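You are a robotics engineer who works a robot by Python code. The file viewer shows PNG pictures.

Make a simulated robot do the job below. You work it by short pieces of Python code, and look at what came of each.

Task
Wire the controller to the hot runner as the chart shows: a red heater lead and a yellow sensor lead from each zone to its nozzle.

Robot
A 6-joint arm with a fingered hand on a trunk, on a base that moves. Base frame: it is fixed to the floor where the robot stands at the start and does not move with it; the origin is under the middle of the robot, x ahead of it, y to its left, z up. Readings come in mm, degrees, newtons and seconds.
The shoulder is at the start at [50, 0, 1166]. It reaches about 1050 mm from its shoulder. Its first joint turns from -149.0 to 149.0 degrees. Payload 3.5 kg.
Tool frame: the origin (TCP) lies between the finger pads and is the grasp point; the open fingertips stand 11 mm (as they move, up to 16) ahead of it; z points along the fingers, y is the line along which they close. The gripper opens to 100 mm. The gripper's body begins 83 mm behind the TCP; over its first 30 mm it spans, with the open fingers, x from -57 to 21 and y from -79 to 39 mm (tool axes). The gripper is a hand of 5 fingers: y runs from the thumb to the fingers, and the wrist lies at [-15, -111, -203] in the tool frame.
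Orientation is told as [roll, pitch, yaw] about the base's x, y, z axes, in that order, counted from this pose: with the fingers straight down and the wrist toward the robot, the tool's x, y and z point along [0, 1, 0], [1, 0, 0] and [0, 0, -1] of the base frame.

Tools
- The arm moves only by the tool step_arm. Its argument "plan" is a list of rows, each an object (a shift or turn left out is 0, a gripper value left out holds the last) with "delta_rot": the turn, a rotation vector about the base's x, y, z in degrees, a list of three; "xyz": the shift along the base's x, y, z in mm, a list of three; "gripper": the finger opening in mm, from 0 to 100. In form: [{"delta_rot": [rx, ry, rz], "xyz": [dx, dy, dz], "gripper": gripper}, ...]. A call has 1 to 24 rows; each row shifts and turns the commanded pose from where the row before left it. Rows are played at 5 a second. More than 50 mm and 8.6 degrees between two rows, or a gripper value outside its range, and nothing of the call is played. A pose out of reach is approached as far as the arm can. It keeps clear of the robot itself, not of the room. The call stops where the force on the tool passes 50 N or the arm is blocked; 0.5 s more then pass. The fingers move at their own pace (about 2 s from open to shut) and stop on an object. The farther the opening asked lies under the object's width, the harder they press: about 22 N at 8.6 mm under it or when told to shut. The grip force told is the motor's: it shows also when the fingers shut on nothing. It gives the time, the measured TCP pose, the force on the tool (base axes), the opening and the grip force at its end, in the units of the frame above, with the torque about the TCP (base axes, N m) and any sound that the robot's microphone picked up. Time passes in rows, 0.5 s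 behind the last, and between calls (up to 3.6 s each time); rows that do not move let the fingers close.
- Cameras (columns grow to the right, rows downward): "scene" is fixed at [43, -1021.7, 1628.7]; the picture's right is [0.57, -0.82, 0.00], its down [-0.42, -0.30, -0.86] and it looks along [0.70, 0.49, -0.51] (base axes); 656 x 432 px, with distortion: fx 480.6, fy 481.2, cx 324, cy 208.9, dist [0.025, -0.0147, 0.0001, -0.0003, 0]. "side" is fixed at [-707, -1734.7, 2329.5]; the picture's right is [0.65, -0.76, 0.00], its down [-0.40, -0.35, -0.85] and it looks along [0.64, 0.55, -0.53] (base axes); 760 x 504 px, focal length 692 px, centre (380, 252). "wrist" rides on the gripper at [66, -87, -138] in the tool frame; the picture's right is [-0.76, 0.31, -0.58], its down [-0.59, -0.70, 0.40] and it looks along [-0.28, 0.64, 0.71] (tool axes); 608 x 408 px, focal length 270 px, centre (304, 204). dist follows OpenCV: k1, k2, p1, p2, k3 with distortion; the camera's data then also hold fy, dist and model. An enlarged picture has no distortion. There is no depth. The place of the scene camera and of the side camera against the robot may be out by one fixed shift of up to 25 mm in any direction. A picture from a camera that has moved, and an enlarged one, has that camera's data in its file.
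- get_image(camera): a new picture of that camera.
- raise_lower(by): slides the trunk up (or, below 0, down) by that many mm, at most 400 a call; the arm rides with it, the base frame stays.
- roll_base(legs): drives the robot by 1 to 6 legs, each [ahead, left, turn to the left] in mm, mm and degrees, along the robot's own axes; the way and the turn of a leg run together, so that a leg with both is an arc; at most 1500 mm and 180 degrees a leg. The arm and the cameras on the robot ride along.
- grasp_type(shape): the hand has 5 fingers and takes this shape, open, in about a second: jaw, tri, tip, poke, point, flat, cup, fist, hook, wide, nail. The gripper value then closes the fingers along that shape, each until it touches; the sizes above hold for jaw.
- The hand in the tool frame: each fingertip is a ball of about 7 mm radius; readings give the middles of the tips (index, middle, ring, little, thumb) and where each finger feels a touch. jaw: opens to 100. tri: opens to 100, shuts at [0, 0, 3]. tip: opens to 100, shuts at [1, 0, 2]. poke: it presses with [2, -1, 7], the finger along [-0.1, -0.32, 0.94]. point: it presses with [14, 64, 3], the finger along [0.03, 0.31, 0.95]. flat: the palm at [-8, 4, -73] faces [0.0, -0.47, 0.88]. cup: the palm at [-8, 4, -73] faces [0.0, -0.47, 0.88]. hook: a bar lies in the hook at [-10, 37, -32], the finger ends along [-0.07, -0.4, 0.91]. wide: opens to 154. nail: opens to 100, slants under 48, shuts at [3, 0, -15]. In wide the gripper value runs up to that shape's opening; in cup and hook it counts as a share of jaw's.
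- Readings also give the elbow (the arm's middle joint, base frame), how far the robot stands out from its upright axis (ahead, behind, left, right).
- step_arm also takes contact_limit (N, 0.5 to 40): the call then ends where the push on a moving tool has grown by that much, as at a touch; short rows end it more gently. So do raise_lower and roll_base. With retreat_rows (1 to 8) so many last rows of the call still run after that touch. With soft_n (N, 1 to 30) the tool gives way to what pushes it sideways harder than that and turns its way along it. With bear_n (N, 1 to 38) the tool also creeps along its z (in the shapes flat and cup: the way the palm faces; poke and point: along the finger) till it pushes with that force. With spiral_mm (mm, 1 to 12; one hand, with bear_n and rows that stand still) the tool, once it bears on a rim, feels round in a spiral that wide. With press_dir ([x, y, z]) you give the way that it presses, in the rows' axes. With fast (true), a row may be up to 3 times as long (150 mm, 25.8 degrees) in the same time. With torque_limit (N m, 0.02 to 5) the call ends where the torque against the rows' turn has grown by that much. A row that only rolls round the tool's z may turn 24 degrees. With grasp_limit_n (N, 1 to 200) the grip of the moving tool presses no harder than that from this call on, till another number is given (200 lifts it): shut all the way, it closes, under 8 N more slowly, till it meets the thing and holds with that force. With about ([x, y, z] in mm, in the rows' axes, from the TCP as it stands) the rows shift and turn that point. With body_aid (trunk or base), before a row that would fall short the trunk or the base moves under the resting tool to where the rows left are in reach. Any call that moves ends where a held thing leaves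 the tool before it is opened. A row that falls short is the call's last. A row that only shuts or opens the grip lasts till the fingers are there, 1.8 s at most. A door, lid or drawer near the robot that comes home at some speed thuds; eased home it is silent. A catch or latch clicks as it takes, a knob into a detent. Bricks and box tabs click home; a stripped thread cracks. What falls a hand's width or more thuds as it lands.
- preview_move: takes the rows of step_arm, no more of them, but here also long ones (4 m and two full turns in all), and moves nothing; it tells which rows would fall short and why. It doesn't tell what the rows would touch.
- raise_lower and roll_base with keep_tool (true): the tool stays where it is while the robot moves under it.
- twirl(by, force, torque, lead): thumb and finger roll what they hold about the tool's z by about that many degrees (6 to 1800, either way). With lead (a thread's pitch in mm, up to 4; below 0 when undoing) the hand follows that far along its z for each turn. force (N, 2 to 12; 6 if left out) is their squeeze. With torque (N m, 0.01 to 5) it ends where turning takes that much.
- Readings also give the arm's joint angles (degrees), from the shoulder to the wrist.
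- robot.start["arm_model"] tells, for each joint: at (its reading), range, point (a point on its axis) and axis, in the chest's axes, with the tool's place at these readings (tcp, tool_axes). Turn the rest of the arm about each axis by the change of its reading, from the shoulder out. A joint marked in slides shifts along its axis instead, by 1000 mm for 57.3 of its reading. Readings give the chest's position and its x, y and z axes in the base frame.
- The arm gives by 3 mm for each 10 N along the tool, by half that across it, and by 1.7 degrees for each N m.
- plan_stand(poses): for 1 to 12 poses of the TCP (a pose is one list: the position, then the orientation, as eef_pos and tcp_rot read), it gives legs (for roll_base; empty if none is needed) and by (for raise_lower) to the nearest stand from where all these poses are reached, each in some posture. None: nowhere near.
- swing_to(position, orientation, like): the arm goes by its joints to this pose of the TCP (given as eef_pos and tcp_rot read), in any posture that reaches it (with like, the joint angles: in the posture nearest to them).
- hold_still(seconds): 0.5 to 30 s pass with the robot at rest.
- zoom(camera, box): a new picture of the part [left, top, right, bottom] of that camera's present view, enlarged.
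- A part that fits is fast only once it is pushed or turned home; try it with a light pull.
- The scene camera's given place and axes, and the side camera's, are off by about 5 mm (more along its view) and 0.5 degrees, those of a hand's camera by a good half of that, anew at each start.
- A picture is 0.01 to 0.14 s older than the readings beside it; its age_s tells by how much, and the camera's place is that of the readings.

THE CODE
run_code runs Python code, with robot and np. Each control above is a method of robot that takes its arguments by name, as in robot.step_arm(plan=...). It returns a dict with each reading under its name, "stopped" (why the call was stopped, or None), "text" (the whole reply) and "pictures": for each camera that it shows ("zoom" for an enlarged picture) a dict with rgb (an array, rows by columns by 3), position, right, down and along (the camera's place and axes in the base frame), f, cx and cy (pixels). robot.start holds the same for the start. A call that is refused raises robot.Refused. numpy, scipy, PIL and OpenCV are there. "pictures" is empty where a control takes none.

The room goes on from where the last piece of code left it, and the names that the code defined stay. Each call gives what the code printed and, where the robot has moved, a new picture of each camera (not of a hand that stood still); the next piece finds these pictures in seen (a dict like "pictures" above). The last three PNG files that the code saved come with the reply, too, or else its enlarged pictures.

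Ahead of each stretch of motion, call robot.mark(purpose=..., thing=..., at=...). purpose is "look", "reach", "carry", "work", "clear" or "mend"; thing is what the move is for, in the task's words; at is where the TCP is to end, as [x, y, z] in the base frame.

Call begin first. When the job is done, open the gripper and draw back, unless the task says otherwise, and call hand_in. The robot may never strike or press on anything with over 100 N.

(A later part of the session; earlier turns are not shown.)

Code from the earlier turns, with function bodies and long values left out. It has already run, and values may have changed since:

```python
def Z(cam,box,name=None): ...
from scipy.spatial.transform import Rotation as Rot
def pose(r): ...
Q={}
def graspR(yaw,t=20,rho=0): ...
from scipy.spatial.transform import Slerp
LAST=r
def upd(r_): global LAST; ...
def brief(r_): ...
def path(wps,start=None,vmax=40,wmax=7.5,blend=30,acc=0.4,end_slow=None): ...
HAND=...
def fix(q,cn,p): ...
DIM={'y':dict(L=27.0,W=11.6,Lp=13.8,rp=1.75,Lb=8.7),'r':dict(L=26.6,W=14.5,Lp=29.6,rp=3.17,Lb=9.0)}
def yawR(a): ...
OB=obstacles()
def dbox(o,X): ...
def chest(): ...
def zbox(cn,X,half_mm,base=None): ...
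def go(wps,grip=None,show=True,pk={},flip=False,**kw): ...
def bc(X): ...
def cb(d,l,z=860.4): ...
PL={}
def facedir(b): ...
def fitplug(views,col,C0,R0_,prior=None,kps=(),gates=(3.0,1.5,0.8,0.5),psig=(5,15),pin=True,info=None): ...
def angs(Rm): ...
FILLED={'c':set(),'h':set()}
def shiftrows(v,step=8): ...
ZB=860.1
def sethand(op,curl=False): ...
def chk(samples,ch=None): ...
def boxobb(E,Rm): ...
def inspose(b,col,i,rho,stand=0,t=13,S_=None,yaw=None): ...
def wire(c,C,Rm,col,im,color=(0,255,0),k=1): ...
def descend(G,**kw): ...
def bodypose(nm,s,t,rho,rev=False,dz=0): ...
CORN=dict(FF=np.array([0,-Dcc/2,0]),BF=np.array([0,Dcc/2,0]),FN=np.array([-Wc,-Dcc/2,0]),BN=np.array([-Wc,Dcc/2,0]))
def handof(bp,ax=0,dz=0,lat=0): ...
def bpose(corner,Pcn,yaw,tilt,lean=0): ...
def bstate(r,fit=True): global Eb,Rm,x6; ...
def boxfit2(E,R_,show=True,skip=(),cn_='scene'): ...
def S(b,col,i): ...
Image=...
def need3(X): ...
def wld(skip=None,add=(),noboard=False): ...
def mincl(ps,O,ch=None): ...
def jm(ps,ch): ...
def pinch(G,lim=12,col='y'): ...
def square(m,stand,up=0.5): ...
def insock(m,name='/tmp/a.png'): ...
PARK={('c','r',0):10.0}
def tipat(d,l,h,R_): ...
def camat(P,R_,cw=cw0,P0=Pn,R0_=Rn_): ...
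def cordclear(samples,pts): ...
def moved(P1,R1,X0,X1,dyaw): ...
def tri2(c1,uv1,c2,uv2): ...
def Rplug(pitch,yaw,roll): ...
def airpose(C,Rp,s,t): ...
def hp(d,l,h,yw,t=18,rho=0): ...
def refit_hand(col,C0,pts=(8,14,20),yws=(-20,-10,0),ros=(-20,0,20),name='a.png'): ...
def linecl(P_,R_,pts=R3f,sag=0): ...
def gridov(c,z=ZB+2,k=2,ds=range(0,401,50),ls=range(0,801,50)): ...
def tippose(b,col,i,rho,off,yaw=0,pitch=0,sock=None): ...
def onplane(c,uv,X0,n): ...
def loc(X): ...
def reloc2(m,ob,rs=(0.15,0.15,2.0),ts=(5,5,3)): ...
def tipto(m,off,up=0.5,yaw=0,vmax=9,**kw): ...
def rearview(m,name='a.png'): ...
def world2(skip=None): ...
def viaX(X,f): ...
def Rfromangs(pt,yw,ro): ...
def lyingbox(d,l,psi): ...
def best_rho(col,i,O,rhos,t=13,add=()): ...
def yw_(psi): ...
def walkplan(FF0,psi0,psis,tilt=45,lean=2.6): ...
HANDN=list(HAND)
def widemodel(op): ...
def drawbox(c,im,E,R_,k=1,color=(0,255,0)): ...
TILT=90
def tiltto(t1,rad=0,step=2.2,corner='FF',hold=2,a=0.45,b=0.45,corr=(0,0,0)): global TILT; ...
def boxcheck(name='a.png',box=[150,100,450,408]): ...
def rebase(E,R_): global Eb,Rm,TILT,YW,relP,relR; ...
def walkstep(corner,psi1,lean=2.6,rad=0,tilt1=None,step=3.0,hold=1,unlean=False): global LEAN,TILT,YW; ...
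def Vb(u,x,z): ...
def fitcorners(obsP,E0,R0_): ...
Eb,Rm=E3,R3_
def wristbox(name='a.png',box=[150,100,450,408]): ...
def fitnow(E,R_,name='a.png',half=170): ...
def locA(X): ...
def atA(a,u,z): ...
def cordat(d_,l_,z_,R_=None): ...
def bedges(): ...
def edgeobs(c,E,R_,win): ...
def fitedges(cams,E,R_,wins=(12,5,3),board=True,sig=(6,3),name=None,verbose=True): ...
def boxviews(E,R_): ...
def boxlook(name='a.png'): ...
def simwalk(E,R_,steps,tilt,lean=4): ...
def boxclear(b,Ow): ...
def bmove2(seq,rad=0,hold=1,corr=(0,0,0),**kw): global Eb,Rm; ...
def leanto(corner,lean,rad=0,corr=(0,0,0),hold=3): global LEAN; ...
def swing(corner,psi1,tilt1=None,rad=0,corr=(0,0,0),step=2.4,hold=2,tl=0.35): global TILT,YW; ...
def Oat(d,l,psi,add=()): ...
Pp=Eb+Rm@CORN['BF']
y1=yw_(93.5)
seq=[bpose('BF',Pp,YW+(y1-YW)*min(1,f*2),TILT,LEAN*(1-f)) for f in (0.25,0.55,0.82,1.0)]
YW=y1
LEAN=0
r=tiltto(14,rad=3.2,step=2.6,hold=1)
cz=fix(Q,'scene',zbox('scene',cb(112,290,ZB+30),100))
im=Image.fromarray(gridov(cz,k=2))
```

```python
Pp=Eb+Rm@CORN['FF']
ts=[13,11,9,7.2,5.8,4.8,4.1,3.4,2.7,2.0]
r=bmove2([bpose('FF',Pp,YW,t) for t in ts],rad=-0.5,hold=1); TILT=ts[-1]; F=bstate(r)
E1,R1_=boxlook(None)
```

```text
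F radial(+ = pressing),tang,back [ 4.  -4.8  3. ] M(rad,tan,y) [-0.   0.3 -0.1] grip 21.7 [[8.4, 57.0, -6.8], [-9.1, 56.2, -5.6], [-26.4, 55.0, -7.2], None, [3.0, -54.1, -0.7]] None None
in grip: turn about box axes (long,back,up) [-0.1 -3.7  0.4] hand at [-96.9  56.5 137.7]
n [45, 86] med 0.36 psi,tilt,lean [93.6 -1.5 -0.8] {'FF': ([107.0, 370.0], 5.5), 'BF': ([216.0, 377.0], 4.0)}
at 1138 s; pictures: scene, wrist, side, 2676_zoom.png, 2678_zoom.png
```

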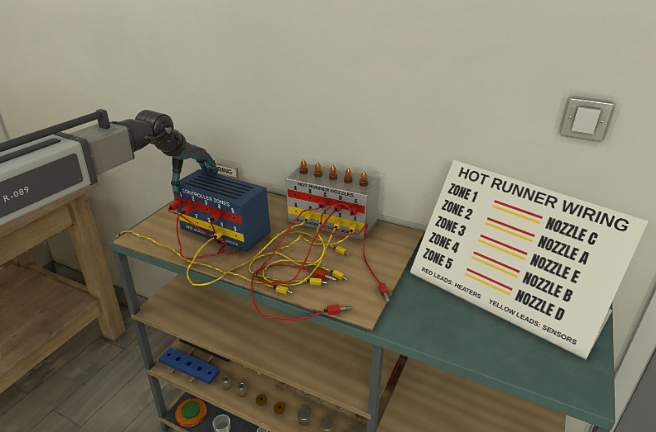

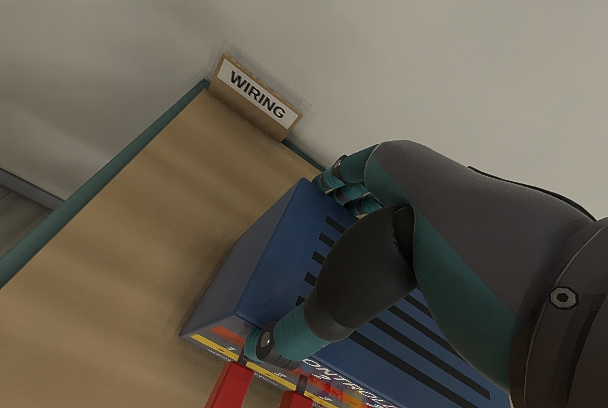

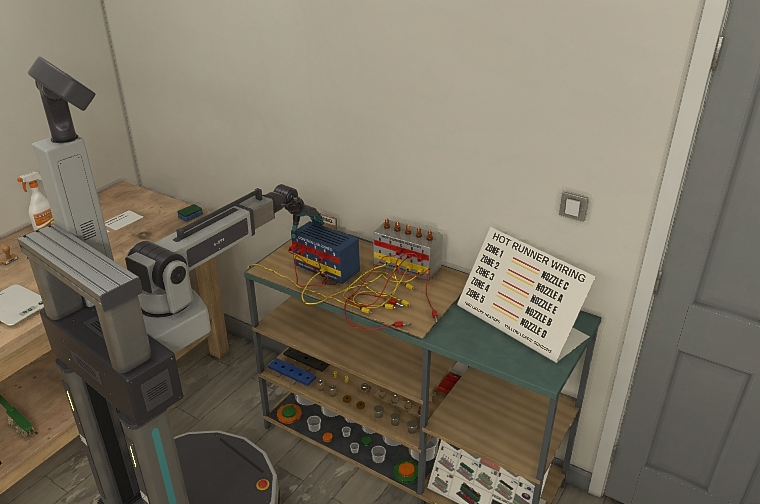

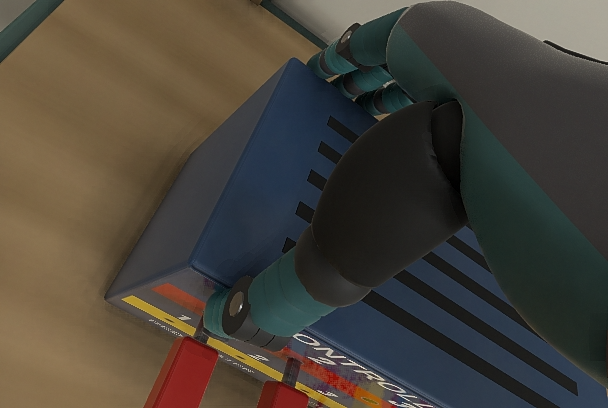

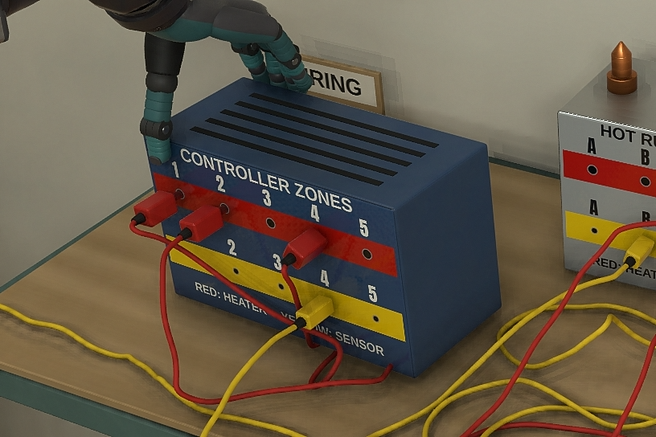

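```python
robot.mark(purpose='clear',thing='controller',at=[float(x) for x in pose(LAST)[0]+[0,0,50]])
r=upd(robot.step_arm(plan=[{'xyz':[0,0,-1.5]},{'gripper':124}])); brief(r)
r=upd(robot.step_arm(plan=shiftrows([0,0,22],11)+shiftrows([0,0,45],23))); print(r['force'],r['stopped'])
E0_,R0_=lyingbox(218,375,93.3)
E1,R1_=boxfit2(E0_,R0_)
cw,cs=boxviews(E1,R1_); _=fitedges([cw,cs],E1,R1_,name='a.png')
```

```text
stopped: None | t: 1139.7 | eef_pos: [808.8, -50.2, 997.8] | tcp_rot: [1.9, -0.2, 5.4] | force: [-0.3, -0.2, -0.3] | moment: [0.02, 0.01, 0.04] | grip_width: 123.8 | grasp_force: 0.0 | fingertips: [[5.9, 67.5, -6.8], [-10.2, 68.8, -4.0], [-26.9, 70.5, -8.0], [-43.6, 63.0, -28.6], [0.4, -71.7, -3.3]] | joint angles: [-5.7, 88.5, 0.0, 5.0, 1.4, -51.3, 0.9] | joints allow a turn about the tool's z of: [130.0, -130.0]
[-0.6, -0.5, -0.5] None
fit [-0.8 -2.8  5.3 -1.3 -0.1 -0.4] n 5 err 0.7 yaw,tilt [-85.   -1.3] lean -0.0
{'FF': ([108.0, 371.0], np.float64(5.4)), 'BF': ([217.0, 378.0], np.float64(5.4)), 'FN': ([123.0, 133.0], np.float64(0.0)), 'BN': ([232.0, 140.0], np.float64(0.0))}
n [71, 97] med 0.49 psi,tilt,lean [93.6 -1.6 -0.6] {'FF': ([109.0, 370.0], 5.1), 'BF': ([217.0, 377.0], 3.9)}
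at 1141 s; pictures: scene, wrist, side, a.png
```

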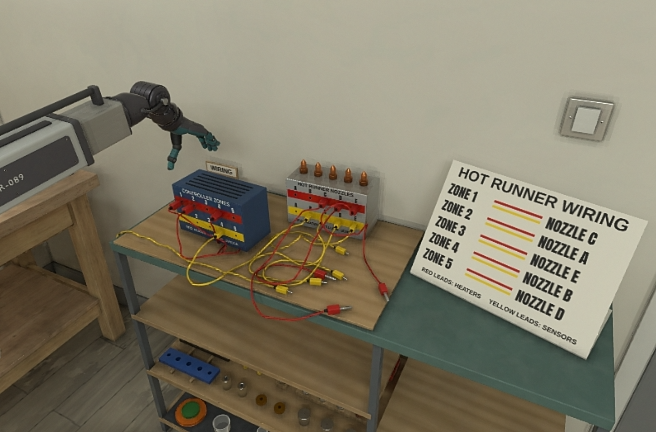

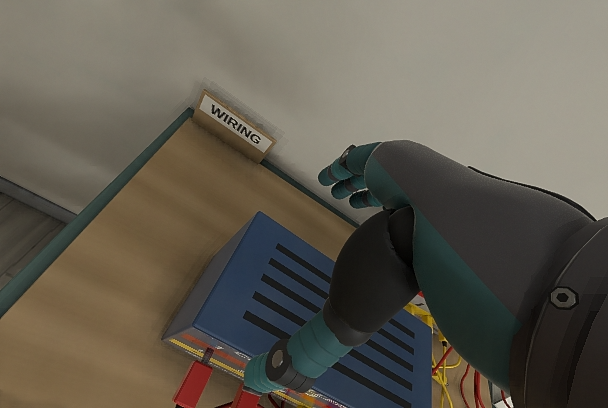

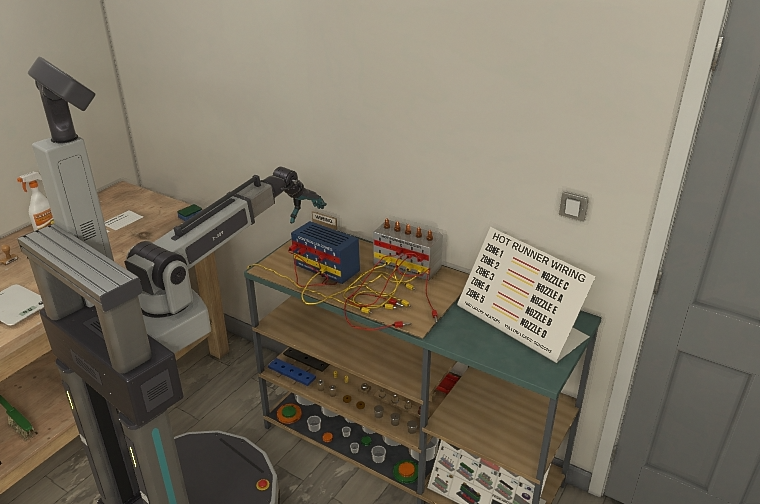

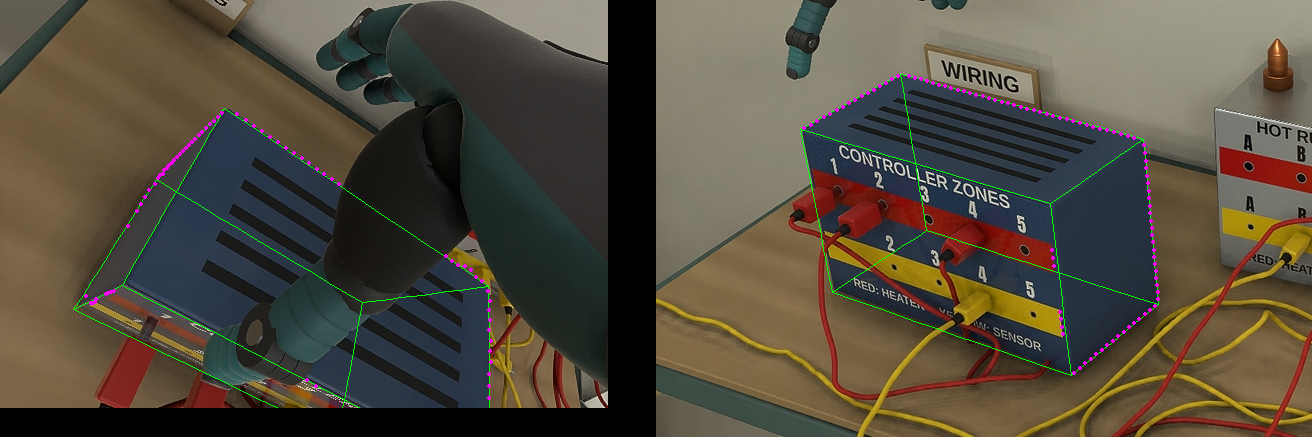

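```python
Eb,Rm=E1,R1_; STAND=(Eb.copy(),Rm.copy()); OB['c']=boxobb(Eb,Rm); Q['ca']=np.degrees(np.arctan2(Rm[1,1],Rm[0,1]))-90; print(Q['ca'],facedir('c'),Q['ha'])
HAND[:]=HANDN
def Oh(add=()):
    return {k:v for k,v in wld(add=add).items() if k[:2] not in('Lr','Ry','Rr')}
def bestins(b,col,i,add=(),ts=(4,8,13,20,28),rhos=range(-12,32,2),c_=None,O_=None,n=3):
    O_=Oh(add) if O_ is None else O_; sethand(DIM[col]['W'],True); best=[]; c_=chest()[0] if c_ is None else c_
    for t in ts:
        bb=[]
        for rho in rhos:
            ps=[inspose(b,col,i,rho,st,t=t) for st in (DIM[col]['Lp']+6,DIM[col]['Lp']/2,0)]; bb.append((mincl(ps,O_,c_),t,rho,jm(ps,c_)))
        best.append(max(bb,key=lambda x:x[0][0]))
    return best
Ay,Ar,Br=('h','y',0),('h','r',0),('h','r',1)
for nm,(b,col,i),add in (('Ay',Ay,()),('Ay|Br',Ay,(Br,)),('Ar|Ay',Ar,(Ay,)),('Ar|Ay,Br',Ar,(Ay,Br)),('Br',Br,()),('Br|Ay,Ar',Br,(Ay,Ar))):
    print(nm,[(x[0][:2],x[1],x[2],x[3]) for x in bestins(b,col,i,add,ts=(4,8,13,20))])
```

```text
-85.02888322633193 [1.  0.1 0. ] -78.3415730609461
Ay [((0.8, 'h'), 4, 12, 9), ((2.1, 'hy1'), 8, 16, 11), ((0.5, 'hy1'), 13, 18, 15), ((-1.5, 'hy1'), 20, 20, 20)]
Ay|Br [((-5.9, 'hr1'), 4, 6, 11), ((-8.1, 'hr1'), 8, 8, 14), ((-10.5, 'c'), 13, 8, 18), ((-10.3, 'hr1b'), 20, 30, 16)]
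Ar|Ay [((4.9, 'h'), 4, 4, 13), ((7.0, 'h'), 8, 12, 14), ((7.2, 'c'), 13, 14, 18), ((7.2, 'h'), 20, 18, 22)]
Ar|Ay,Br [((4.9, 'h'), 4, 4, 13), ((3.8, 'hr1'), 8, 6, 16), ((2.5, 'hr1'), 13, 8, 20), ((1.2, 'c'), 20, 8, 25)]
Br [((4.9, 'h'), 4, -12, 12), ((7.0, 'h'), 8, -12, 16), ((7.2, 'h'), 13, -12, 20), ((7.2, 'h'), 20, -12, 25)]
Br|Ay,Ar [((1.6, 'hr2'), 4, 10, 7), ((1.3, 'hr0'), 8, 10, 11), ((0.7, 'hr0'), 13, 10, 15), ((0.2, 'hr2'), 20, 12, 20)]
at 1141 s; pictures: none, as the robot has not moved
```

```python
def Oc(add=(),rem=()):
    F0={k:set(v) for k,v in FILLED.items()}; P0=dict(PARK)
    for b,col,i in add: FILLED[b].add((col,i))
    for b,col,i in rem: FILLED[b].discard((col,i)); PARK.pop((b,col,i),None)
    O_=world2()
    for k in F0: FILLED[k]=F0[k]
    PARK.clear(); PARK.update(P0)
    return {k:v for k,v in O_.items() if k[:2] not in('Lr','Ry','Rr')}
R1p=('c','r',0); R2p=('c','r',1); PARK[R2p]=10.0
cy=lambda i:('c','y',i); cr=lambda i:('c','r',i)
for nm,(b,col,i),add,rem in (('Z1y',cy(0),(),(R1p,)),('Z1y|2y',cy(0),(cy(1),),(R1p,)),('Z2y',cy(1),(),(R1p,)),('Z2y|1y',cy(1),(cy(0),),(R1p,)),('Z3y',cy(2),(),(R1p,)),('Z3y|2y',cy(2),(cy(1),),(R1p,)),('Z5y',cy(4),(),()),('Z1r',cr(0),(cy(0),cy(1)),(R1p,)),('Z3r',cr(2),(cy(2),cy(1)),()),('Z5r',cr(4),(cy(4),),())):
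    print(nm,[(x[0][:2],x[1],x[2],x[3]) for x in bestins(b,col,i,O_=Oc(add,rem),ts=(8,13,20,28,35),rhos=range(-24,40,3))])
```

```text
Z1y [((6.9, 'c'), 8, -24, 22), ((7.7, 'cr1'), 13, -24, 25), ((7.7, 'cr1'), 20, -24, 28), ((7.8, 'cr1'), 28, -24, 23), ((8.1, 'cr1'), 35, -24, 19)]
Z1y|2y [((6.9, 'c'), 8, -24, 22), ((7.7, 'cr1'), 13, -24, 25), ((7.7, 'cr1'), 20, -24, 28), ((7.8, 'cr1'), 28, -24, 23), ((8.1, 'cr1'), 35, -24, 19)]
Z2y [((3.8, 'cr1'), 8, 6, 22), ((2.7, 'cr1'), 13, 6, 18), ((1.6, 'cr1'), 20, 9, 12), ((3.9, 'cr1'), 28, 9, 7), ((4.9, 'cr1b'), 35, 9, 3)]
Z2y|1y [((1.3, 'cr1'), 8, 9, 22), ((1.3, 'cr1'), 13, 9, 18), ((1.3, 'cy0'), 20, 9, 12), ((1.7, 'cr1'), 28, 12, 6), ((2.1, 'cr1b'), 35, 15, 2)]
Z3y [((-7.3, 'cr1'), 8, 6, 21), ((-7.6, 'cr3'), 13, 6, 17), ((-7.2, 'cr3b'), 20, 9, 11), ((-4.1, 'cr1b'), 28, -24, 16), ((2.4, 'cr1b'), 35, -24, 12)]
Z3y|2y [((-7.3, 'cr1'), 8, 6, 21), ((-7.6, 'cr3'), 13, 6, 17), ((-7.2, 'cr3b'), 20, 9, 11), ((-5.2, 'cr1'), 28, 9, 6), ((-1.2, 'cy3'), 35, 15, 1)]
Z5y [((8.2, 'c'), 8, 36, 27), ((8.3, 'c'), 13, 36, 23), ((8.3, 'c'), 20, 33, 16), ((8.4, 'c'), 28, 30, 9), ((8.5, 'c'), 35, 30, 5)]
Z1r [((8.2, 'c'), 8, -24, 19), ((8.3, 'c'), 13, -24, 22), ((8.3, 'c'), 20, -24, 19), ((8.4, 'c'), 28, -24, 14), ((8.5, 'c'), 35, -24, 10)]
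Z3r [((1.4, 'cr3'), 8, 9, 14), ((1.1, 'cr1'), 13, 9, 10), ((0.1, 'cr1'), 20, 9, 4), ((-0.7, 'cr3'), 28, 12, -1), ((-2.1, 'cr3'), 35, 12, -6)]
Z5r [((8.2, 'c'), 8, 21, 17), ((8.3, 'c'), 13, 21, 13), ((8.3, 'c'), 20, 24, 7), ((8.4, 'c'), 28, 24, 1), ((8.5, 'c'), 35, 27, -3)]
at 1141 s; pictures: none, as the robot has not moved
```

```python
cz=fix(Q,'scene',zbox('scene',cb(50,330,ZB+30),170)); Image.fromarray(gridov(cz,k=2,ds=range(-50,401,50))).save('a.png')
cz2=fix(Q,'side',zbox('side',cb(45,10,ZB-10),60)); Image.fromarray(gridov(cz2,k=1)).save('b.png')
cz3=fix(Q,'scene',zbox('scene',cb(45,10,ZB-10),60)); Image.fromarray(gridov(cz3,k=1)).save('c.png')
```

```text
at 1141 s; pictures: a.png, b.png, c.png
```

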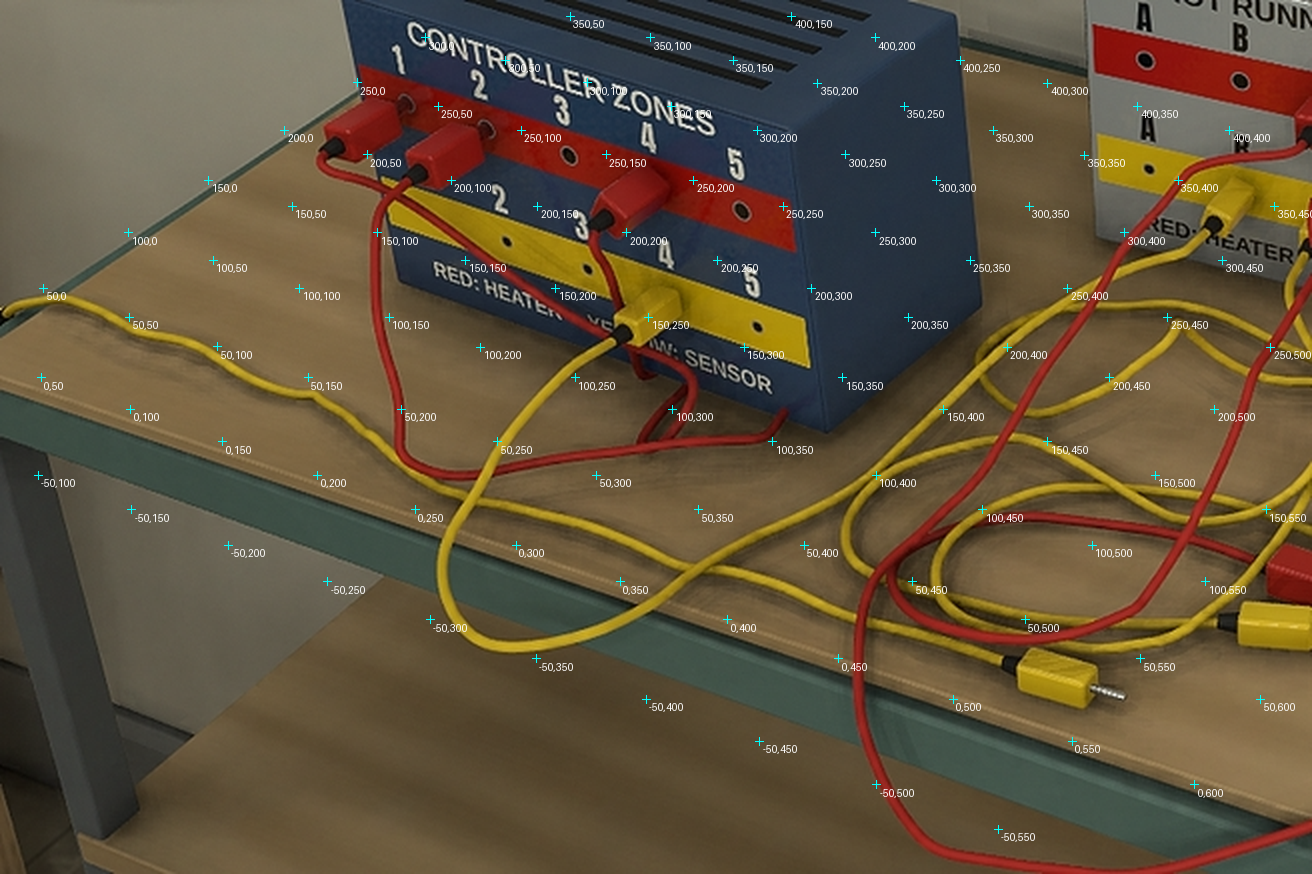

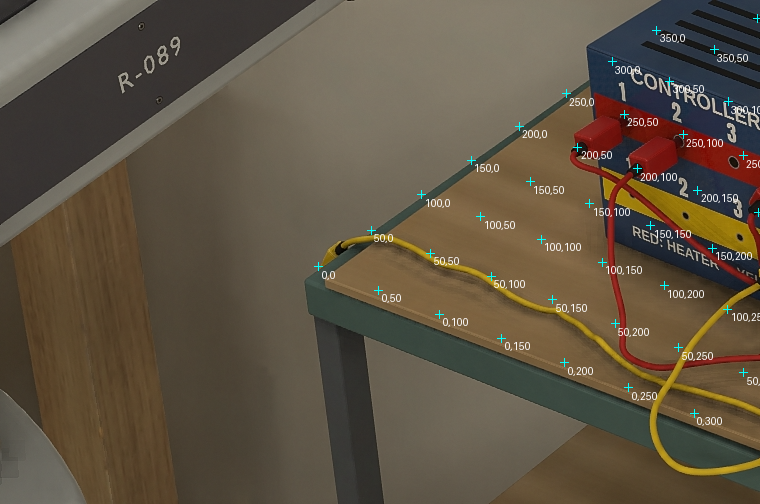

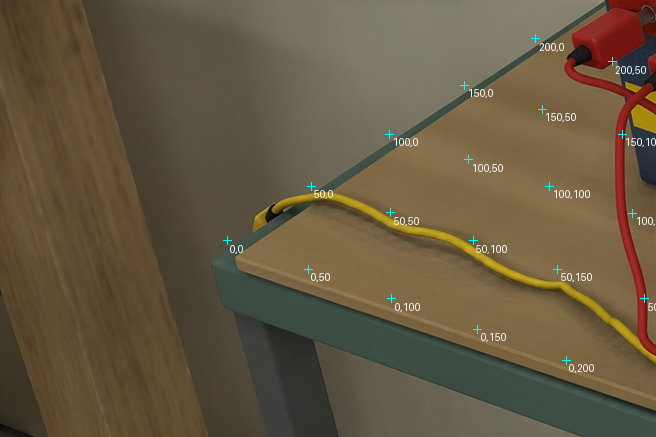

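```python
def tipspose(X,yw,t,rho): R_=graspR(yw,t,rho); return np.array(X,float)-R_@np.array([2.9,0,-14.4]),R_
dc=facedir('c'); yc=Q['ca']+90
sethand(25); O=Oc(rem=(R2p,))
for rho in (14,20,26,32):
    G=tipspose(S('c','r',1)-dc*(14+10+4.5),yc,12,rho); H=(G[0]-G[1][:,2]*30,G[1]); print(rho,mincl([G,H],O),jm([G,H],chest()[0]))
sethand(14,True)
for (d_,l_,yw) in ((140,65,70),(120,60,85),(100,70,95)):
    PL['tmp']=(cb(d_,l_),yw); PL['Rr4']=PL.pop('tmp'); G=bodypose('Rr4',-4.5,12,0); del PL['Rr4']; print(d_,l_,mincl([G],{k:v for k,v in O.items() if k!='board'}),jm([G],chest()[0]),np.hypot(d_-109,l_-350).round())
```

```text
14 (2.5, 'cr0', 0) 15
20 (6.0, 'cr0', 0) 14
26 (9.1, 'cr0', 0) 14
32 (12.2, 'cr0', 0) 14
140 65 (-11.5, 'c', 13) 19 287.0
120 60 (-7.9, 'c', 13) 14 290.0
100 70 (-2.8, 'c', 13) 10 280.0
at 1141 s; pictures: none, as the robot has not moved
```

```python
Onb={k:v for k,v in O.items() if k!='board'}; sethand(25); res=[]
ex=np.array([108,350])
for d_ in (70,85,100,115,130,145):
    for l_ in (45,55,65,75):
        for yw in (50,65,80,95,110):
            PL['Rr4']=(cb(d_,l_),yw); G=bodypose('Rr4',-4.5,10,0); bt=bc(cb(d_,l_)-yawR(yw)[:,0]*23); del PL['Rr4']
            via=np.array([112,133]); L=np.linalg.norm(via-ex)+np.linalg.norm(bt-via) if bt[0]>112 else np.linalg.norm(bt-ex)
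            if L<282: res.append((mincl([G],Onb)[0],d_,l_,yw,round(L)))
res.sort(reverse=True); print([r_ for r_ in res if r_[1]>=100][:10]); print(res[:10])
```

```text
[(32.3, 100, 55, 50, 281), (25.3, 100, 55, 65, 277), (25.2, 115, 55, 50, 280), (22.3, 100, 65, 50, 271), (18.8, 130, 55, 50, 280), (18.4, 100, 65, 65, 267), (17.6, 115, 65, 50, 270), (17.5, 115, 55, 65, 276), (16.8, 100, 55, 80, 274), (13.7, 145, 55, 50, 282)]
[(38.5, 70, 55, 65, 280), (35.4, 70, 65, 50, 275), (32.3, 100, 55, 50, 281), (31.7, 85, 55, 65, 278), (30.1, 70, 65, 65, 271), (28.9, 70, 75, 50, 266), (28.5, 70, 55, 80, 277), (26.4, 85, 65, 50, 273), (25.3, 100, 55, 65, 277), (25.2, 115, 55, 50, 280)]
at 1141 s; pictures: none, as the robot has not moved
```

```python
sethand(25)
G=tipspose(S('c','r',1)-dc*(14+10+4.5),yc,12,25); H=(G[0]-G[1][:,2]*30,G[1])
P0,Rn=pose(LAST); M1=(H[0]+[-25,10,75],Slerp([0,1],Rot.from_matrix([Rn,G[1]]))(0.75).as_matrix())
sm=path([M1,H],vmax=28,end_slow=0.3); print(chk(sm),mincl(sm,Oc()))
robot.mark(purpose='reach',thing='red plug parked in zone 2',at=[float(x) for x in G[0]])
r=upd(robot.grasp_type(shape='nail'))
r=go([M1,H],grip=25,pk=dict(vmax=28,end_slow=0.3))
w0=robot.get_image(camera='wrist')['pictures']['wrist']
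```

```text
[] (17.9, 'cr1', 3)
stopped: None | t: 1145.4 | eef_pos: [723.9, -117.6, 973.8] | tcp_rot: [12.2, 24.9, -85.1] | force: [0.4, 0.5, 0.3] | moment: [-0.01, 0.02, 0.0] | grip_width: 25.5 | grasp_force: 0.0 | fingertips: [[2.7, 20.8, -13.8], [-9.4, -12.6, -32.5], [-23.9, -17.3, -40.6], [-34.2, -15.5, -48.9], [2.6, -20.0, -15.4]] | joint angles: [-4.1, 88.3, 0.0, 2.9, -12.7, -78.6, 97.4] | joints allow a turn about the tool's z of: [90.0, -20.0]
at 1145 s; pictures: scene, wrist, side
```

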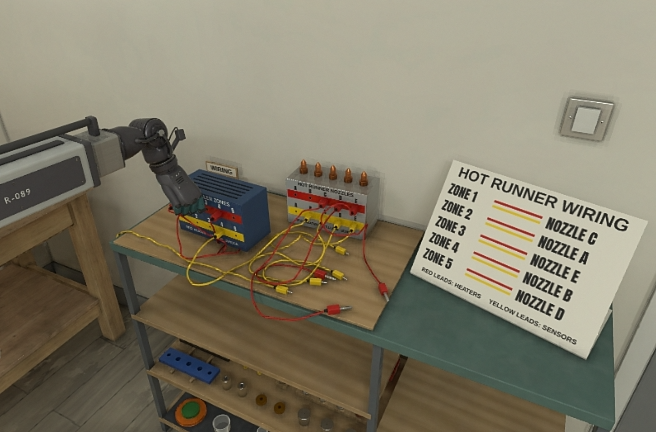

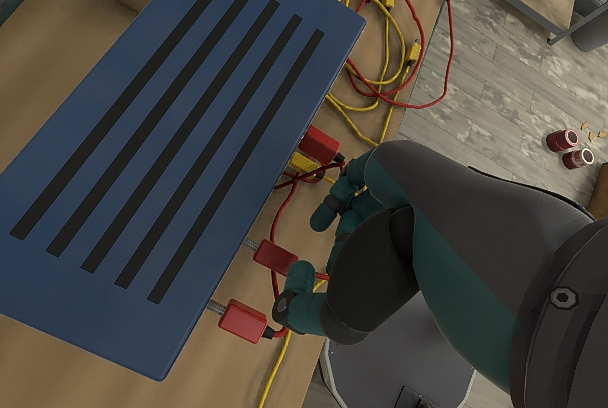

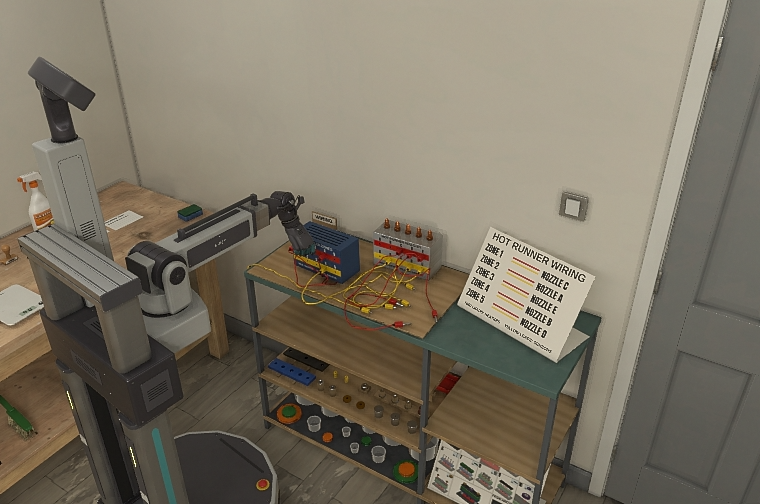

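```python
def fitsock(b,col,i,gap,name='a.png',rolls=(-30,0,30),extra=()):
    dd=facedir(b); X=S(b,col,i)-dd*(14+gap); U=yawR(Q[b+'a'])[:,0]
    c=fix(Q,'wrist',zbox('wrist',X+dd*3,26)); res=[]
    for ro in rolls:
        R0p=yawR(Q[b+'a']+90)@Rot.from_euler('x',ro,degrees=True).as_matrix(); inf={}
        pr=lambda C_,Rq:[(C_[2]-X[2])/1.0]+list(np.cross(dd,Rq[:,0])/0.04)
        C2,Rp,n=fitplug([c]+list(extra),col,X,R0p,prior=pr,psig=(5,25),info=inf,gates=(4,2.5,1.5,0.8,0.5),pin=gap>4); res.append((inf['cost']-0.3*n[0][0],C2,Rp,n,inf))
    _,C2,Rp,n,inf=min(res,key=lambda t:t[0]); e=C2-X
    print((b,col,i),'off along,right,up',np.round([e@dd,e@U,e[2]],2).tolist(),angs(Rp).round(1),n,round(inf['cost'],1))
    im=Image.fromarray(np.asarray(c['rgb'])); wire(c,C2,Rp,col,im)
    if name: im.save(name)
    return C2,Rp
C4,R4p=fitsock('c','r',1,11,'a.png'); C3,R3p=fitsock('c','r',0,11,'b.png')
cw=fix(Q,'wrist',w0); _=fitedges([cw],Eb,Rm,name='c.png')
```

```text
('c', 'r', 1) off along,right,up [2.17, -1.28, -2.11] [-3.7  5.1  0.9] [(455, 9)] 22.8
('c', 'r', 0) off along,right,up [1.93, -0.81, -0.46] [ 0.6  5.1 -7.7] [(584, 2)] 13.6
n [65] med 0.07 psi,tilt,lean [93.7 -1.4 -0.1] {'FF': ([110.0, 370.0], 3.9), 'BF': ([219.0, 377.0], 3.6)}
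at 1145 s; pictures: a.png, b.png, c.png
```

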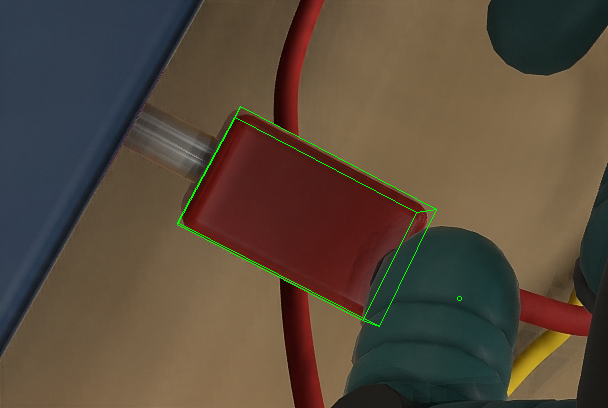

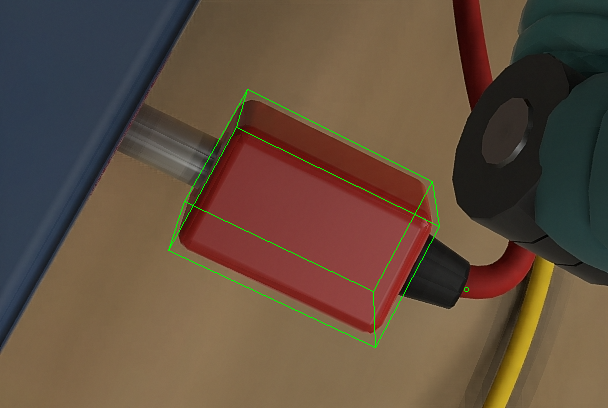

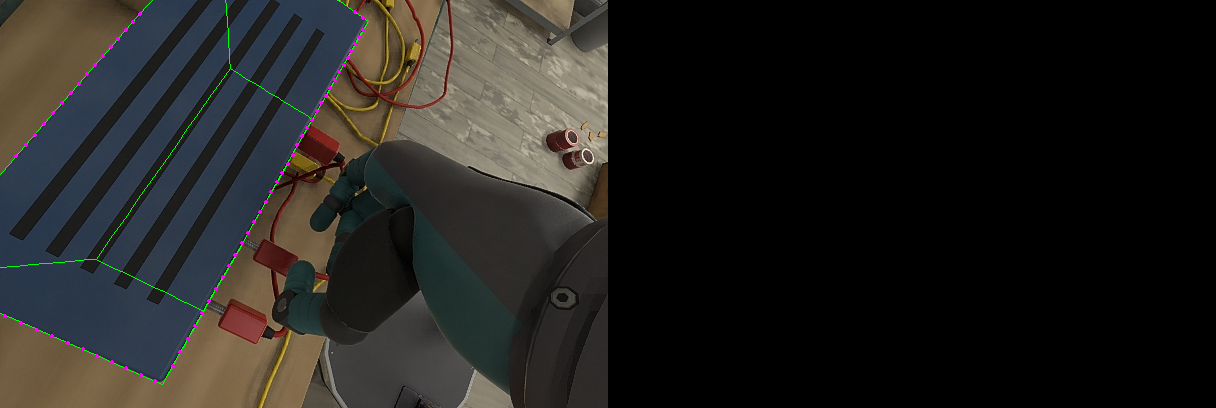

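```python
Eb,Rm=_; STAND=(Eb.copy(),Rm.copy()); OB['c']=boxobb(Eb,Rm); Q['ca']=np.degrees(np.arctan2(Rm[1,1],Rm[0,1]))-90; dc=facedir('c'); yc=Q['ca']+90; PARK[R1p]=PARK[R2p]=11.0
G=tipspose(C4-dc*4.5+[0,0,0.8],yc,12,25)
r=descend(G)
ok=pinch(G,14,'r'); print(ok)
pz=Z('wrist',[230,190,380,291],'a.png')
```

```text
down [727.3, -98.1, 947.6] [0.0, 1.0, 0.7] None None
err [-2.8  2.8  1.1]
closed 14.9 [-1.0, 0.7, 0.8] [[3.0, 9.9, -13.0], None, None, None, [3.3, -9.7, -16.0]] [3.0, 14.6, -14.7] [3.2, -16.3, -15.8]
False
at 1148 s; pictures: scene, wrist, side, a.png
```

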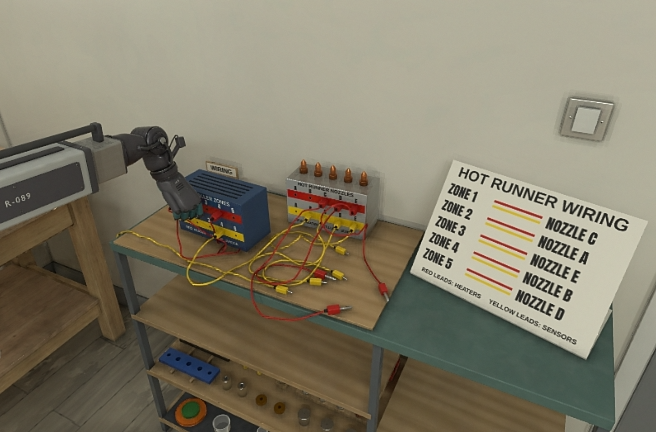

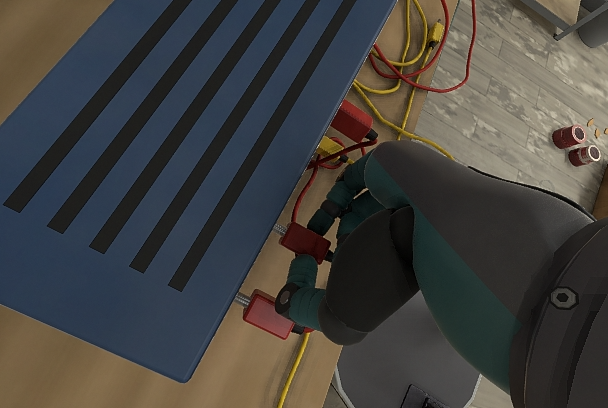

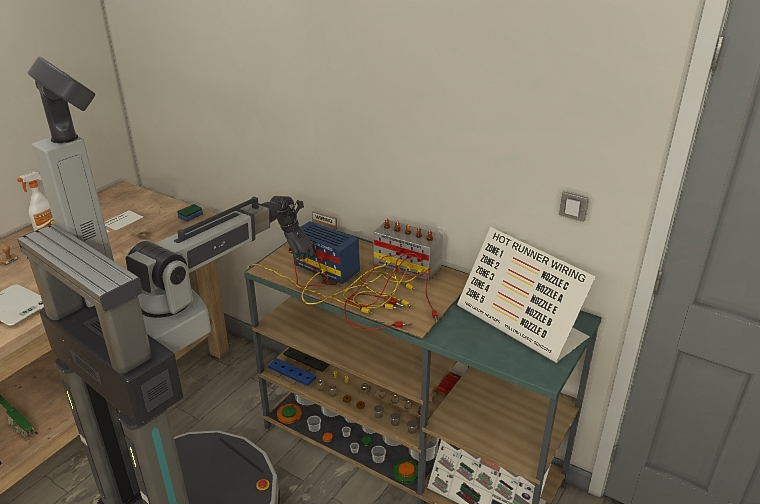

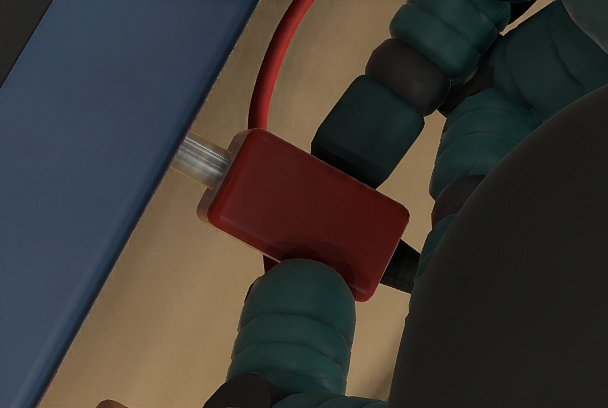

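```python
robot.mark(purpose='carry',thing='red plug of lead A (out of zone 2, aside)',at=[float(x) for x in cb(100,65,ZB-6)])
r=upd(robot.step_arm(plan=shiftrows(-dc*26,6.5),contact_limit=9)); brief(r)
pz=Z('wrist',[230,190,380,291],'a.png')
```

```text
stopped: None | t: 1150.0 | eef_pos: [704.6, -103.0, 948.7] | tcp_rot: [12.0, 25.2, -85.1] | force: [-0.3, 0.2, -0.1] | moment: [-0.02, 0.02, 0.02] | grip_width: 12.1 | grasp_force: 6.1 | fingertips: [[3.8, 13.3, -14.6], [-7.6, -16.1, -50.3], [-23.4, -17.9, -54.8], [-32.0, -17.1, -63.7], [3.6, -12.2, -16.2]] | touch: [[2.7, 8.9, -13.6], None, None, None, [2.8, -8.0, -16.0]] | joint angles: [-5.6, 85.4, 0.0, 2.1, -12.8, -76.4, 99.4] | joints allow a turn about the tool's z of: [90.0, -10.0]
at 1150 s; pictures: scene, wrist, side, a.png
```

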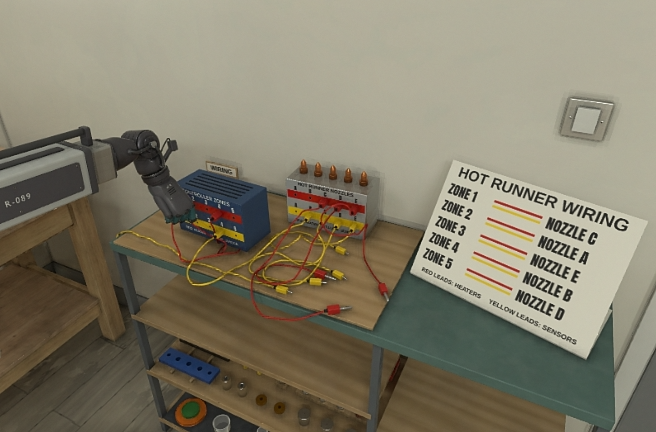

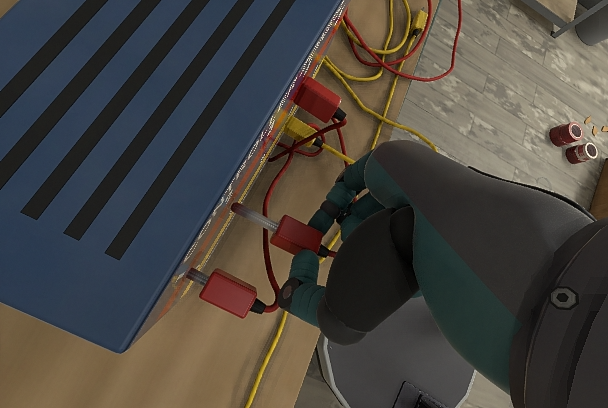

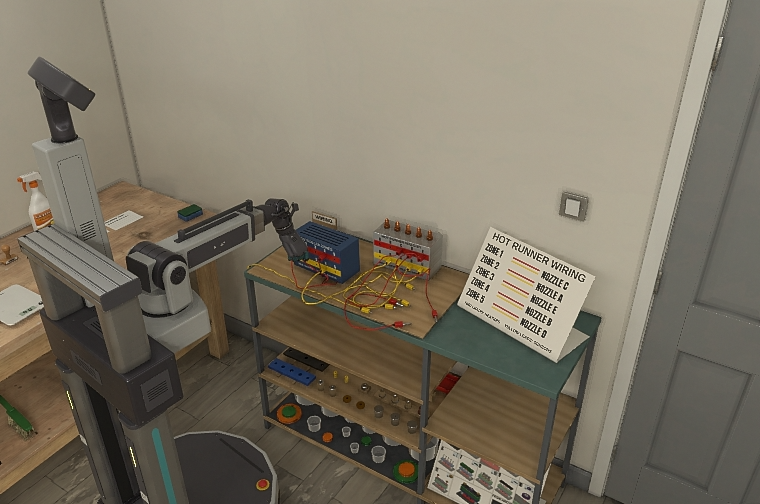

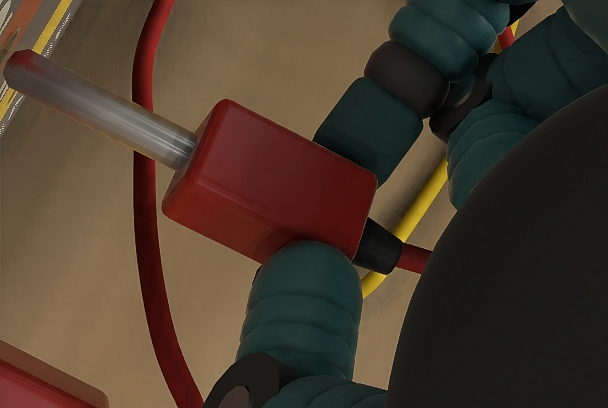

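```python
FILLED['c'].discard(('r',1)); PARK.pop(R2p,None)
def heldcl(sm,O_,col,C=None,Rp=None,t=12,s=-4.5):
    """least clearance of the held plug (body and pin)"""
    A=np.array([np.cos(np.radians(t)),0,np.sin(np.radians(t))]) if Rp is None else Rp[:,0]; C=np.array([3,0,-14.5])-A*s if C is None else C; d=DIM[col]
    ss=np.r_[np.linspace(-14,14,5),np.linspace(18,14+d['Lp'],4)]; rs=np.r_[[d['W']*0.62]*5,[d['rp']]*4]; best=(99,)
    for i,(P_,R_) in enumerate(sm):
        X=P_+(C+ss[:,None]*A)@R_.T
        for k,o in O_.items():
            v=(dbox(o,X)-rs).min()
            if v<best[0]: best=(round(float(v),1),k,i)
    return best
def tp(d_,l_,z_,yw,t,rho): return tipspose(cb(d_,l_,ZB+z_),yw,t,rho)
sethand(14,True); O=Oc(); Onb={k:v for k,v in O.items() if k!='board'}
PL['Rr4']=(cb(100,65),62); Gd=bodypose('Rr4',-5.5,11,0,dz=1.0); del PL['Rr4']
W=[tp(22,195,92,8,12,22),tp(25,135,68,30,12,12),tp(70,82,36,55,12,2),(Gd[0]+[0,0,14],Gd[1])]
sm=path(W,vmax=24,blend=20,end_slow=0.3); print(chk(sm),mincl(sm,Onb),heldcl(sm,Onb,'r'),[int(np.linalg.norm(p+R_@[-15,0,-18]-cb(108,350,ZB+10))) for p,R_ in sm])
```

```text
[(2, 3, np.float64(-0.3)), (3, 3, np.float64(-0.8)), (4, 3, np.float64(-0.9)), (5, 3, np.float64(-1.0)), (6, 3, np.float64(-0.9)), (7, 3, np.float64(-0.6)), (8, 3, np.float64(-0.2))] (10.3, 'cr0b', 4) (11.5, 'cr0b', 3) [189, 195, 204, 213, 223, 233, 240, 244, 250, 257, 262, 265, 267]
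at 1150 s; pictures: none, as the robot has not moved
```

```python
def allposes():
    D={}
    for i in range(5):
        for col in 'ry':
            rho=-12 if i<3 else (20 if i==4 else 6)
            D[f'Z{i+1}{col}']=[inspose('c',col,i,rho,st,t=13) for st in (DIM[col]['Lp']+32,0)]
    D['Rr3']=[inspose('c','r',0,0,st,t=10) for st in (50,15)]
    D['Ay']=[inspose('h','y',0,14,st,t=8) for st in (40,0)]; D['Ar']=[inspose('h','r',0,6,st,t=8) for st in (55,0)]; D['Br']=[inspose('h','r',1,-4,st,t=10) for st in (55,0)]
    for nm,(d_,l_,yw) in dict(Rr4=(100,65,70),Ly1=(45,120,98),y4=(50,215,98),Ry1=(25,528,-77),Ry5=(228,585,-97),Ry3=(135,626,-82),Rr2=(109,580,-75),Ry2=(90,587,-68),Rr1=(20,665,-55),Lr4=(330,230,45)).items():
        D[nm]=[tp(d_,l_,8,yw,12,0),tp(d_,l_,60,yw,12,0)]
    return D
D=allposes(); res=[]
for x in (-20,10,40,70):
    for y in (-200,-140,-90,-40,10):
        v={k:jm(ps,(x,y,1213)) for k,ps in D.items()}; w=sorted(v.items(),key=lambda t:t[1])[:4]; print(x,y,w)
```

```text
-20 -200 [('Ry5', -67), ('Ry3', -41), ('Rr2', -26), ('Ry2', -18)]
-20 -140 [('Ry5', -71), ('Ry3', -46), ('Rr2', -30), ('Ry2', -22)]
-20 -90 [('Ry5', -75), ('Ry3', -51), ('Rr2', -34), ('Ry2', -27)]
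-20 -40 [('Ry5', -80), ('Ry3', -56), ('Rr2', -39), ('Ry2', -32)]
-20 10 [('Ry5', -85), ('Ry3', -62), ('Rr2', -45), ('Ry2', -37)]
10 -200 [('Ry5', -59), ('Ry3', -33), ('Rr2', -17), ('Ry2', -10)]
10 -140 [('Ry5', -63), ('Ry3', -38), ('Rr2', -22), ('Ry2', -14)]
10 -90 [('Ry5', -67), ('Ry3', -43), ('Rr2', -26), ('Ry2', -19)]
10 -40 [('Ry5', -72), ('Ry3', -48), ('Rr2', -31), ('Ry2', -24)]
10 10 [('Ry5', -77), ('Ry3', -55), ('Rr2', -37), ('Ry2', -30)]
40 -200 [('Ry5', -50), ('Ry3', -25), ('Rr2', -9), ('Ry2', -1)]
40 -140 [('Ry5', -55), ('Ry3', -30), ('Rr2', -14), ('Ry2', -6)]
40 -90 [('Ry5', -59), ('Ry3', -35), ('Rr2', -18), ('Ry2', -11)]
40 -40 [('Ry5', -64), ('Ry3', -41), ('Rr2', -24), ('Ry2', -16)]
40 10 [('Ry5', -69), ('Ry3', -47), ('Rr2', -30), ('Ry2', -22)]
70 -200 [('Ry5', -42), ('Ry3', -16), ('Ly1', -2), ('Rr2', -1)]
70 -140 [('Ry5', -46), ('Ry3', -22), ('Rr2', -6), ('Ly1', -4)]
70 -90 [('Ry5', -51), ('Ry3', -27), ('Rr2', -10), ('Ly1', -4)]
70 -40 [('Ry5', -56), ('Ry3', -33), ('Rr2', -16), ('Ry2', -9)]
70 10 [('Ry5', -62), ('Ry3', -40), ('Rr2', -22), ('Ry2', -15)]
at 1150 s; pictures: none, as the robot has not moved
```

```python
first=['Rr4','Ly1','y4','Ry1','Ay','Ar','Br','Rr3','Z4y','Z2y','Lr4']; res=[]
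for x in (-20,0,20,40,60):
    for y in (-260,-200,-140,-90,-40,10):
        v={k:jm(D[k],(x,y,1213)) for k in first}; w=sorted(v.items(),key=lambda t:t[1])[:3]; res.append((w[0][1],x,y,w))
res.sort(reverse=True)
for r_ in res[:8]: print(r_)
for a,b in (('Ry3','Z5y'),('Ry5','Z3y'),('Ry2','Z1y'),('Rr2','Z5r'),('Rr1','Z1r')):
    res=[(min(jm(D[a],(x,y,z)),jm(D[b],(x,y,z))),x,y,z) for x in range(40,260,30) for y in range(-620,60,60) for z in (1213,)]
    res.sort(reverse=True); print(a,b,res[:4])
print(LAST.get('stands out'),LAST.get('robot x, y, heading'))
```

```text
(3, 60, -260, [('Ry1', 3), ('y4', 4), ('Ly1', 5)])
(1, 40, -200, [('Ay', 1), ('Ry1', 4), ('Ar', 4)])
(1, 40, -260, [('Ay', 1), ('Ry1', 2), ('Lr4', 2)])
(0, 60, -40, [('Ly1', 0), ('Ay', 0), ('Ar', 4)])
(0, 60, -200, [('Ly1', 0), ('y4', 3), ('Ry1', 4)])
(0, 40, -140, [('Ay', 0), ('Ly1', 3), ('Ar', 3)])
(-1, 60, -140, [('Ly1', -1), ('y4', 4), ('Ay', 5)])
(-2, 60, -90, [('Ly1', -2), ('Ay', 3), ('y4', 6)])
Ry3 Z5y [(1, 130, -320, 1213), (0, 160, -380, 1213), (0, 130, -200, 1213), (0, 130, -260, 1213)]
Ry5 Z3y [(-5, 220, -260, 1213), (-5, 190, -260, 1213), (-9, 190, -200, 1213), (-11, 250, -260, 1213)]
Ry2 Z1y [(11, 160, -200, 1213), (10, 130, -140, 1213), (10, 130, -200, 1213), (9, 190, -260, 1213)]
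Rr2 Z5r [(2, 100, -320, 1213), (2, 70, -320, 1213), (1, 130, -380, 1213), (1, 100, -140, 1213)]
Rr1 Z1r [(21, 70, -200, 1213), (18, 100, -260, 1213), (18, 70, -260, 1213), (17, 130, -260, 1213)]
[668.0, 345.0, 310.0, 310.0] [83.9, -144.4, 0.4]
at 1150 s; pictures: none, as the robot has not moved
```

```python
r=upd(robot.roll_base(legs=[[-40,0,0]])); brief(r); print(chest())
W=[tp(22,140,72,28,12,12),tp(68,84,36,55,12,2),(Gd[0]+[0,0,14],Gd[1])]
sm=path(W,vmax=24,blend=20,end_slow=0.3); print(chk(sm),mincl(sm,Onb),heldcl(sm,Onb,'r'))
assert mincl(sm,Onb)[0]>5 and heldcl(sm,Onb,'r')[0]>5
r=go(W,pk=dict(vmax=24,blend=20,end_slow=0.3))
```

```text
stopped: None | t: 1151.2 | eef_pos: [663.7, -102.6, 948.7] | tcp_rot: [12.0, 25.2, -85.1] | force: [0.2, 0.4, 0.0] | moment: [-0.01, -0.01, -0.02] | grip_width: 11.8 | grasp_force: 6.9 | fingertips: [[4.2, 13.2, -14.6], [-7.6, -16.1, -50.3], [-23.4, -17.9, -54.8], [-32.0, -17.1, -63.7], [3.6, -12.2, -16.2]] | touch: [[2.4, 9.4, -13.6], None, None, None, [3.8, -7.3, -15.8]] | joint angles: [-5.6, 85.4, 0.0, 2.1, -12.8, -76.4, 99.4]
(array([  46.1, -144.6, 1214.3]), np.float64(0.4010639059667059))
[] (10.3, 'cr0b', 4) (7.6, 'cr0b', 2)
stopped: None | t: 1153.8 | eef_pos: [717.0, 23.5, 866.8] | tcp_rot: [10.7, 0.1, -28.1] | force: [-0.3, -0.2, -0.1] | moment: [-0.04, 0.01, -0.01] | grip_width: 9.7 | grasp_force: 6.3 | fingertips: [[4.3, 12.6, -13.9], [-7.6, -16.1, -50.3], [-23.4, -17.9, -54.8], [-32.0, -17.1, -63.7], [2.6, -14.1, -15.0]] | touch: [[4.2, 7.8, -13.8], None, None, None, [3.1, -7.5, -14.7]] | joint angles: [-18.8, 74.2, 0.0, 4.0, -29.0, -44.7, 66.4] | joints allow a turn about the tool's z of: [130.0, -30.0]
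at 1154 s; pictures: scene, wrist, side
```

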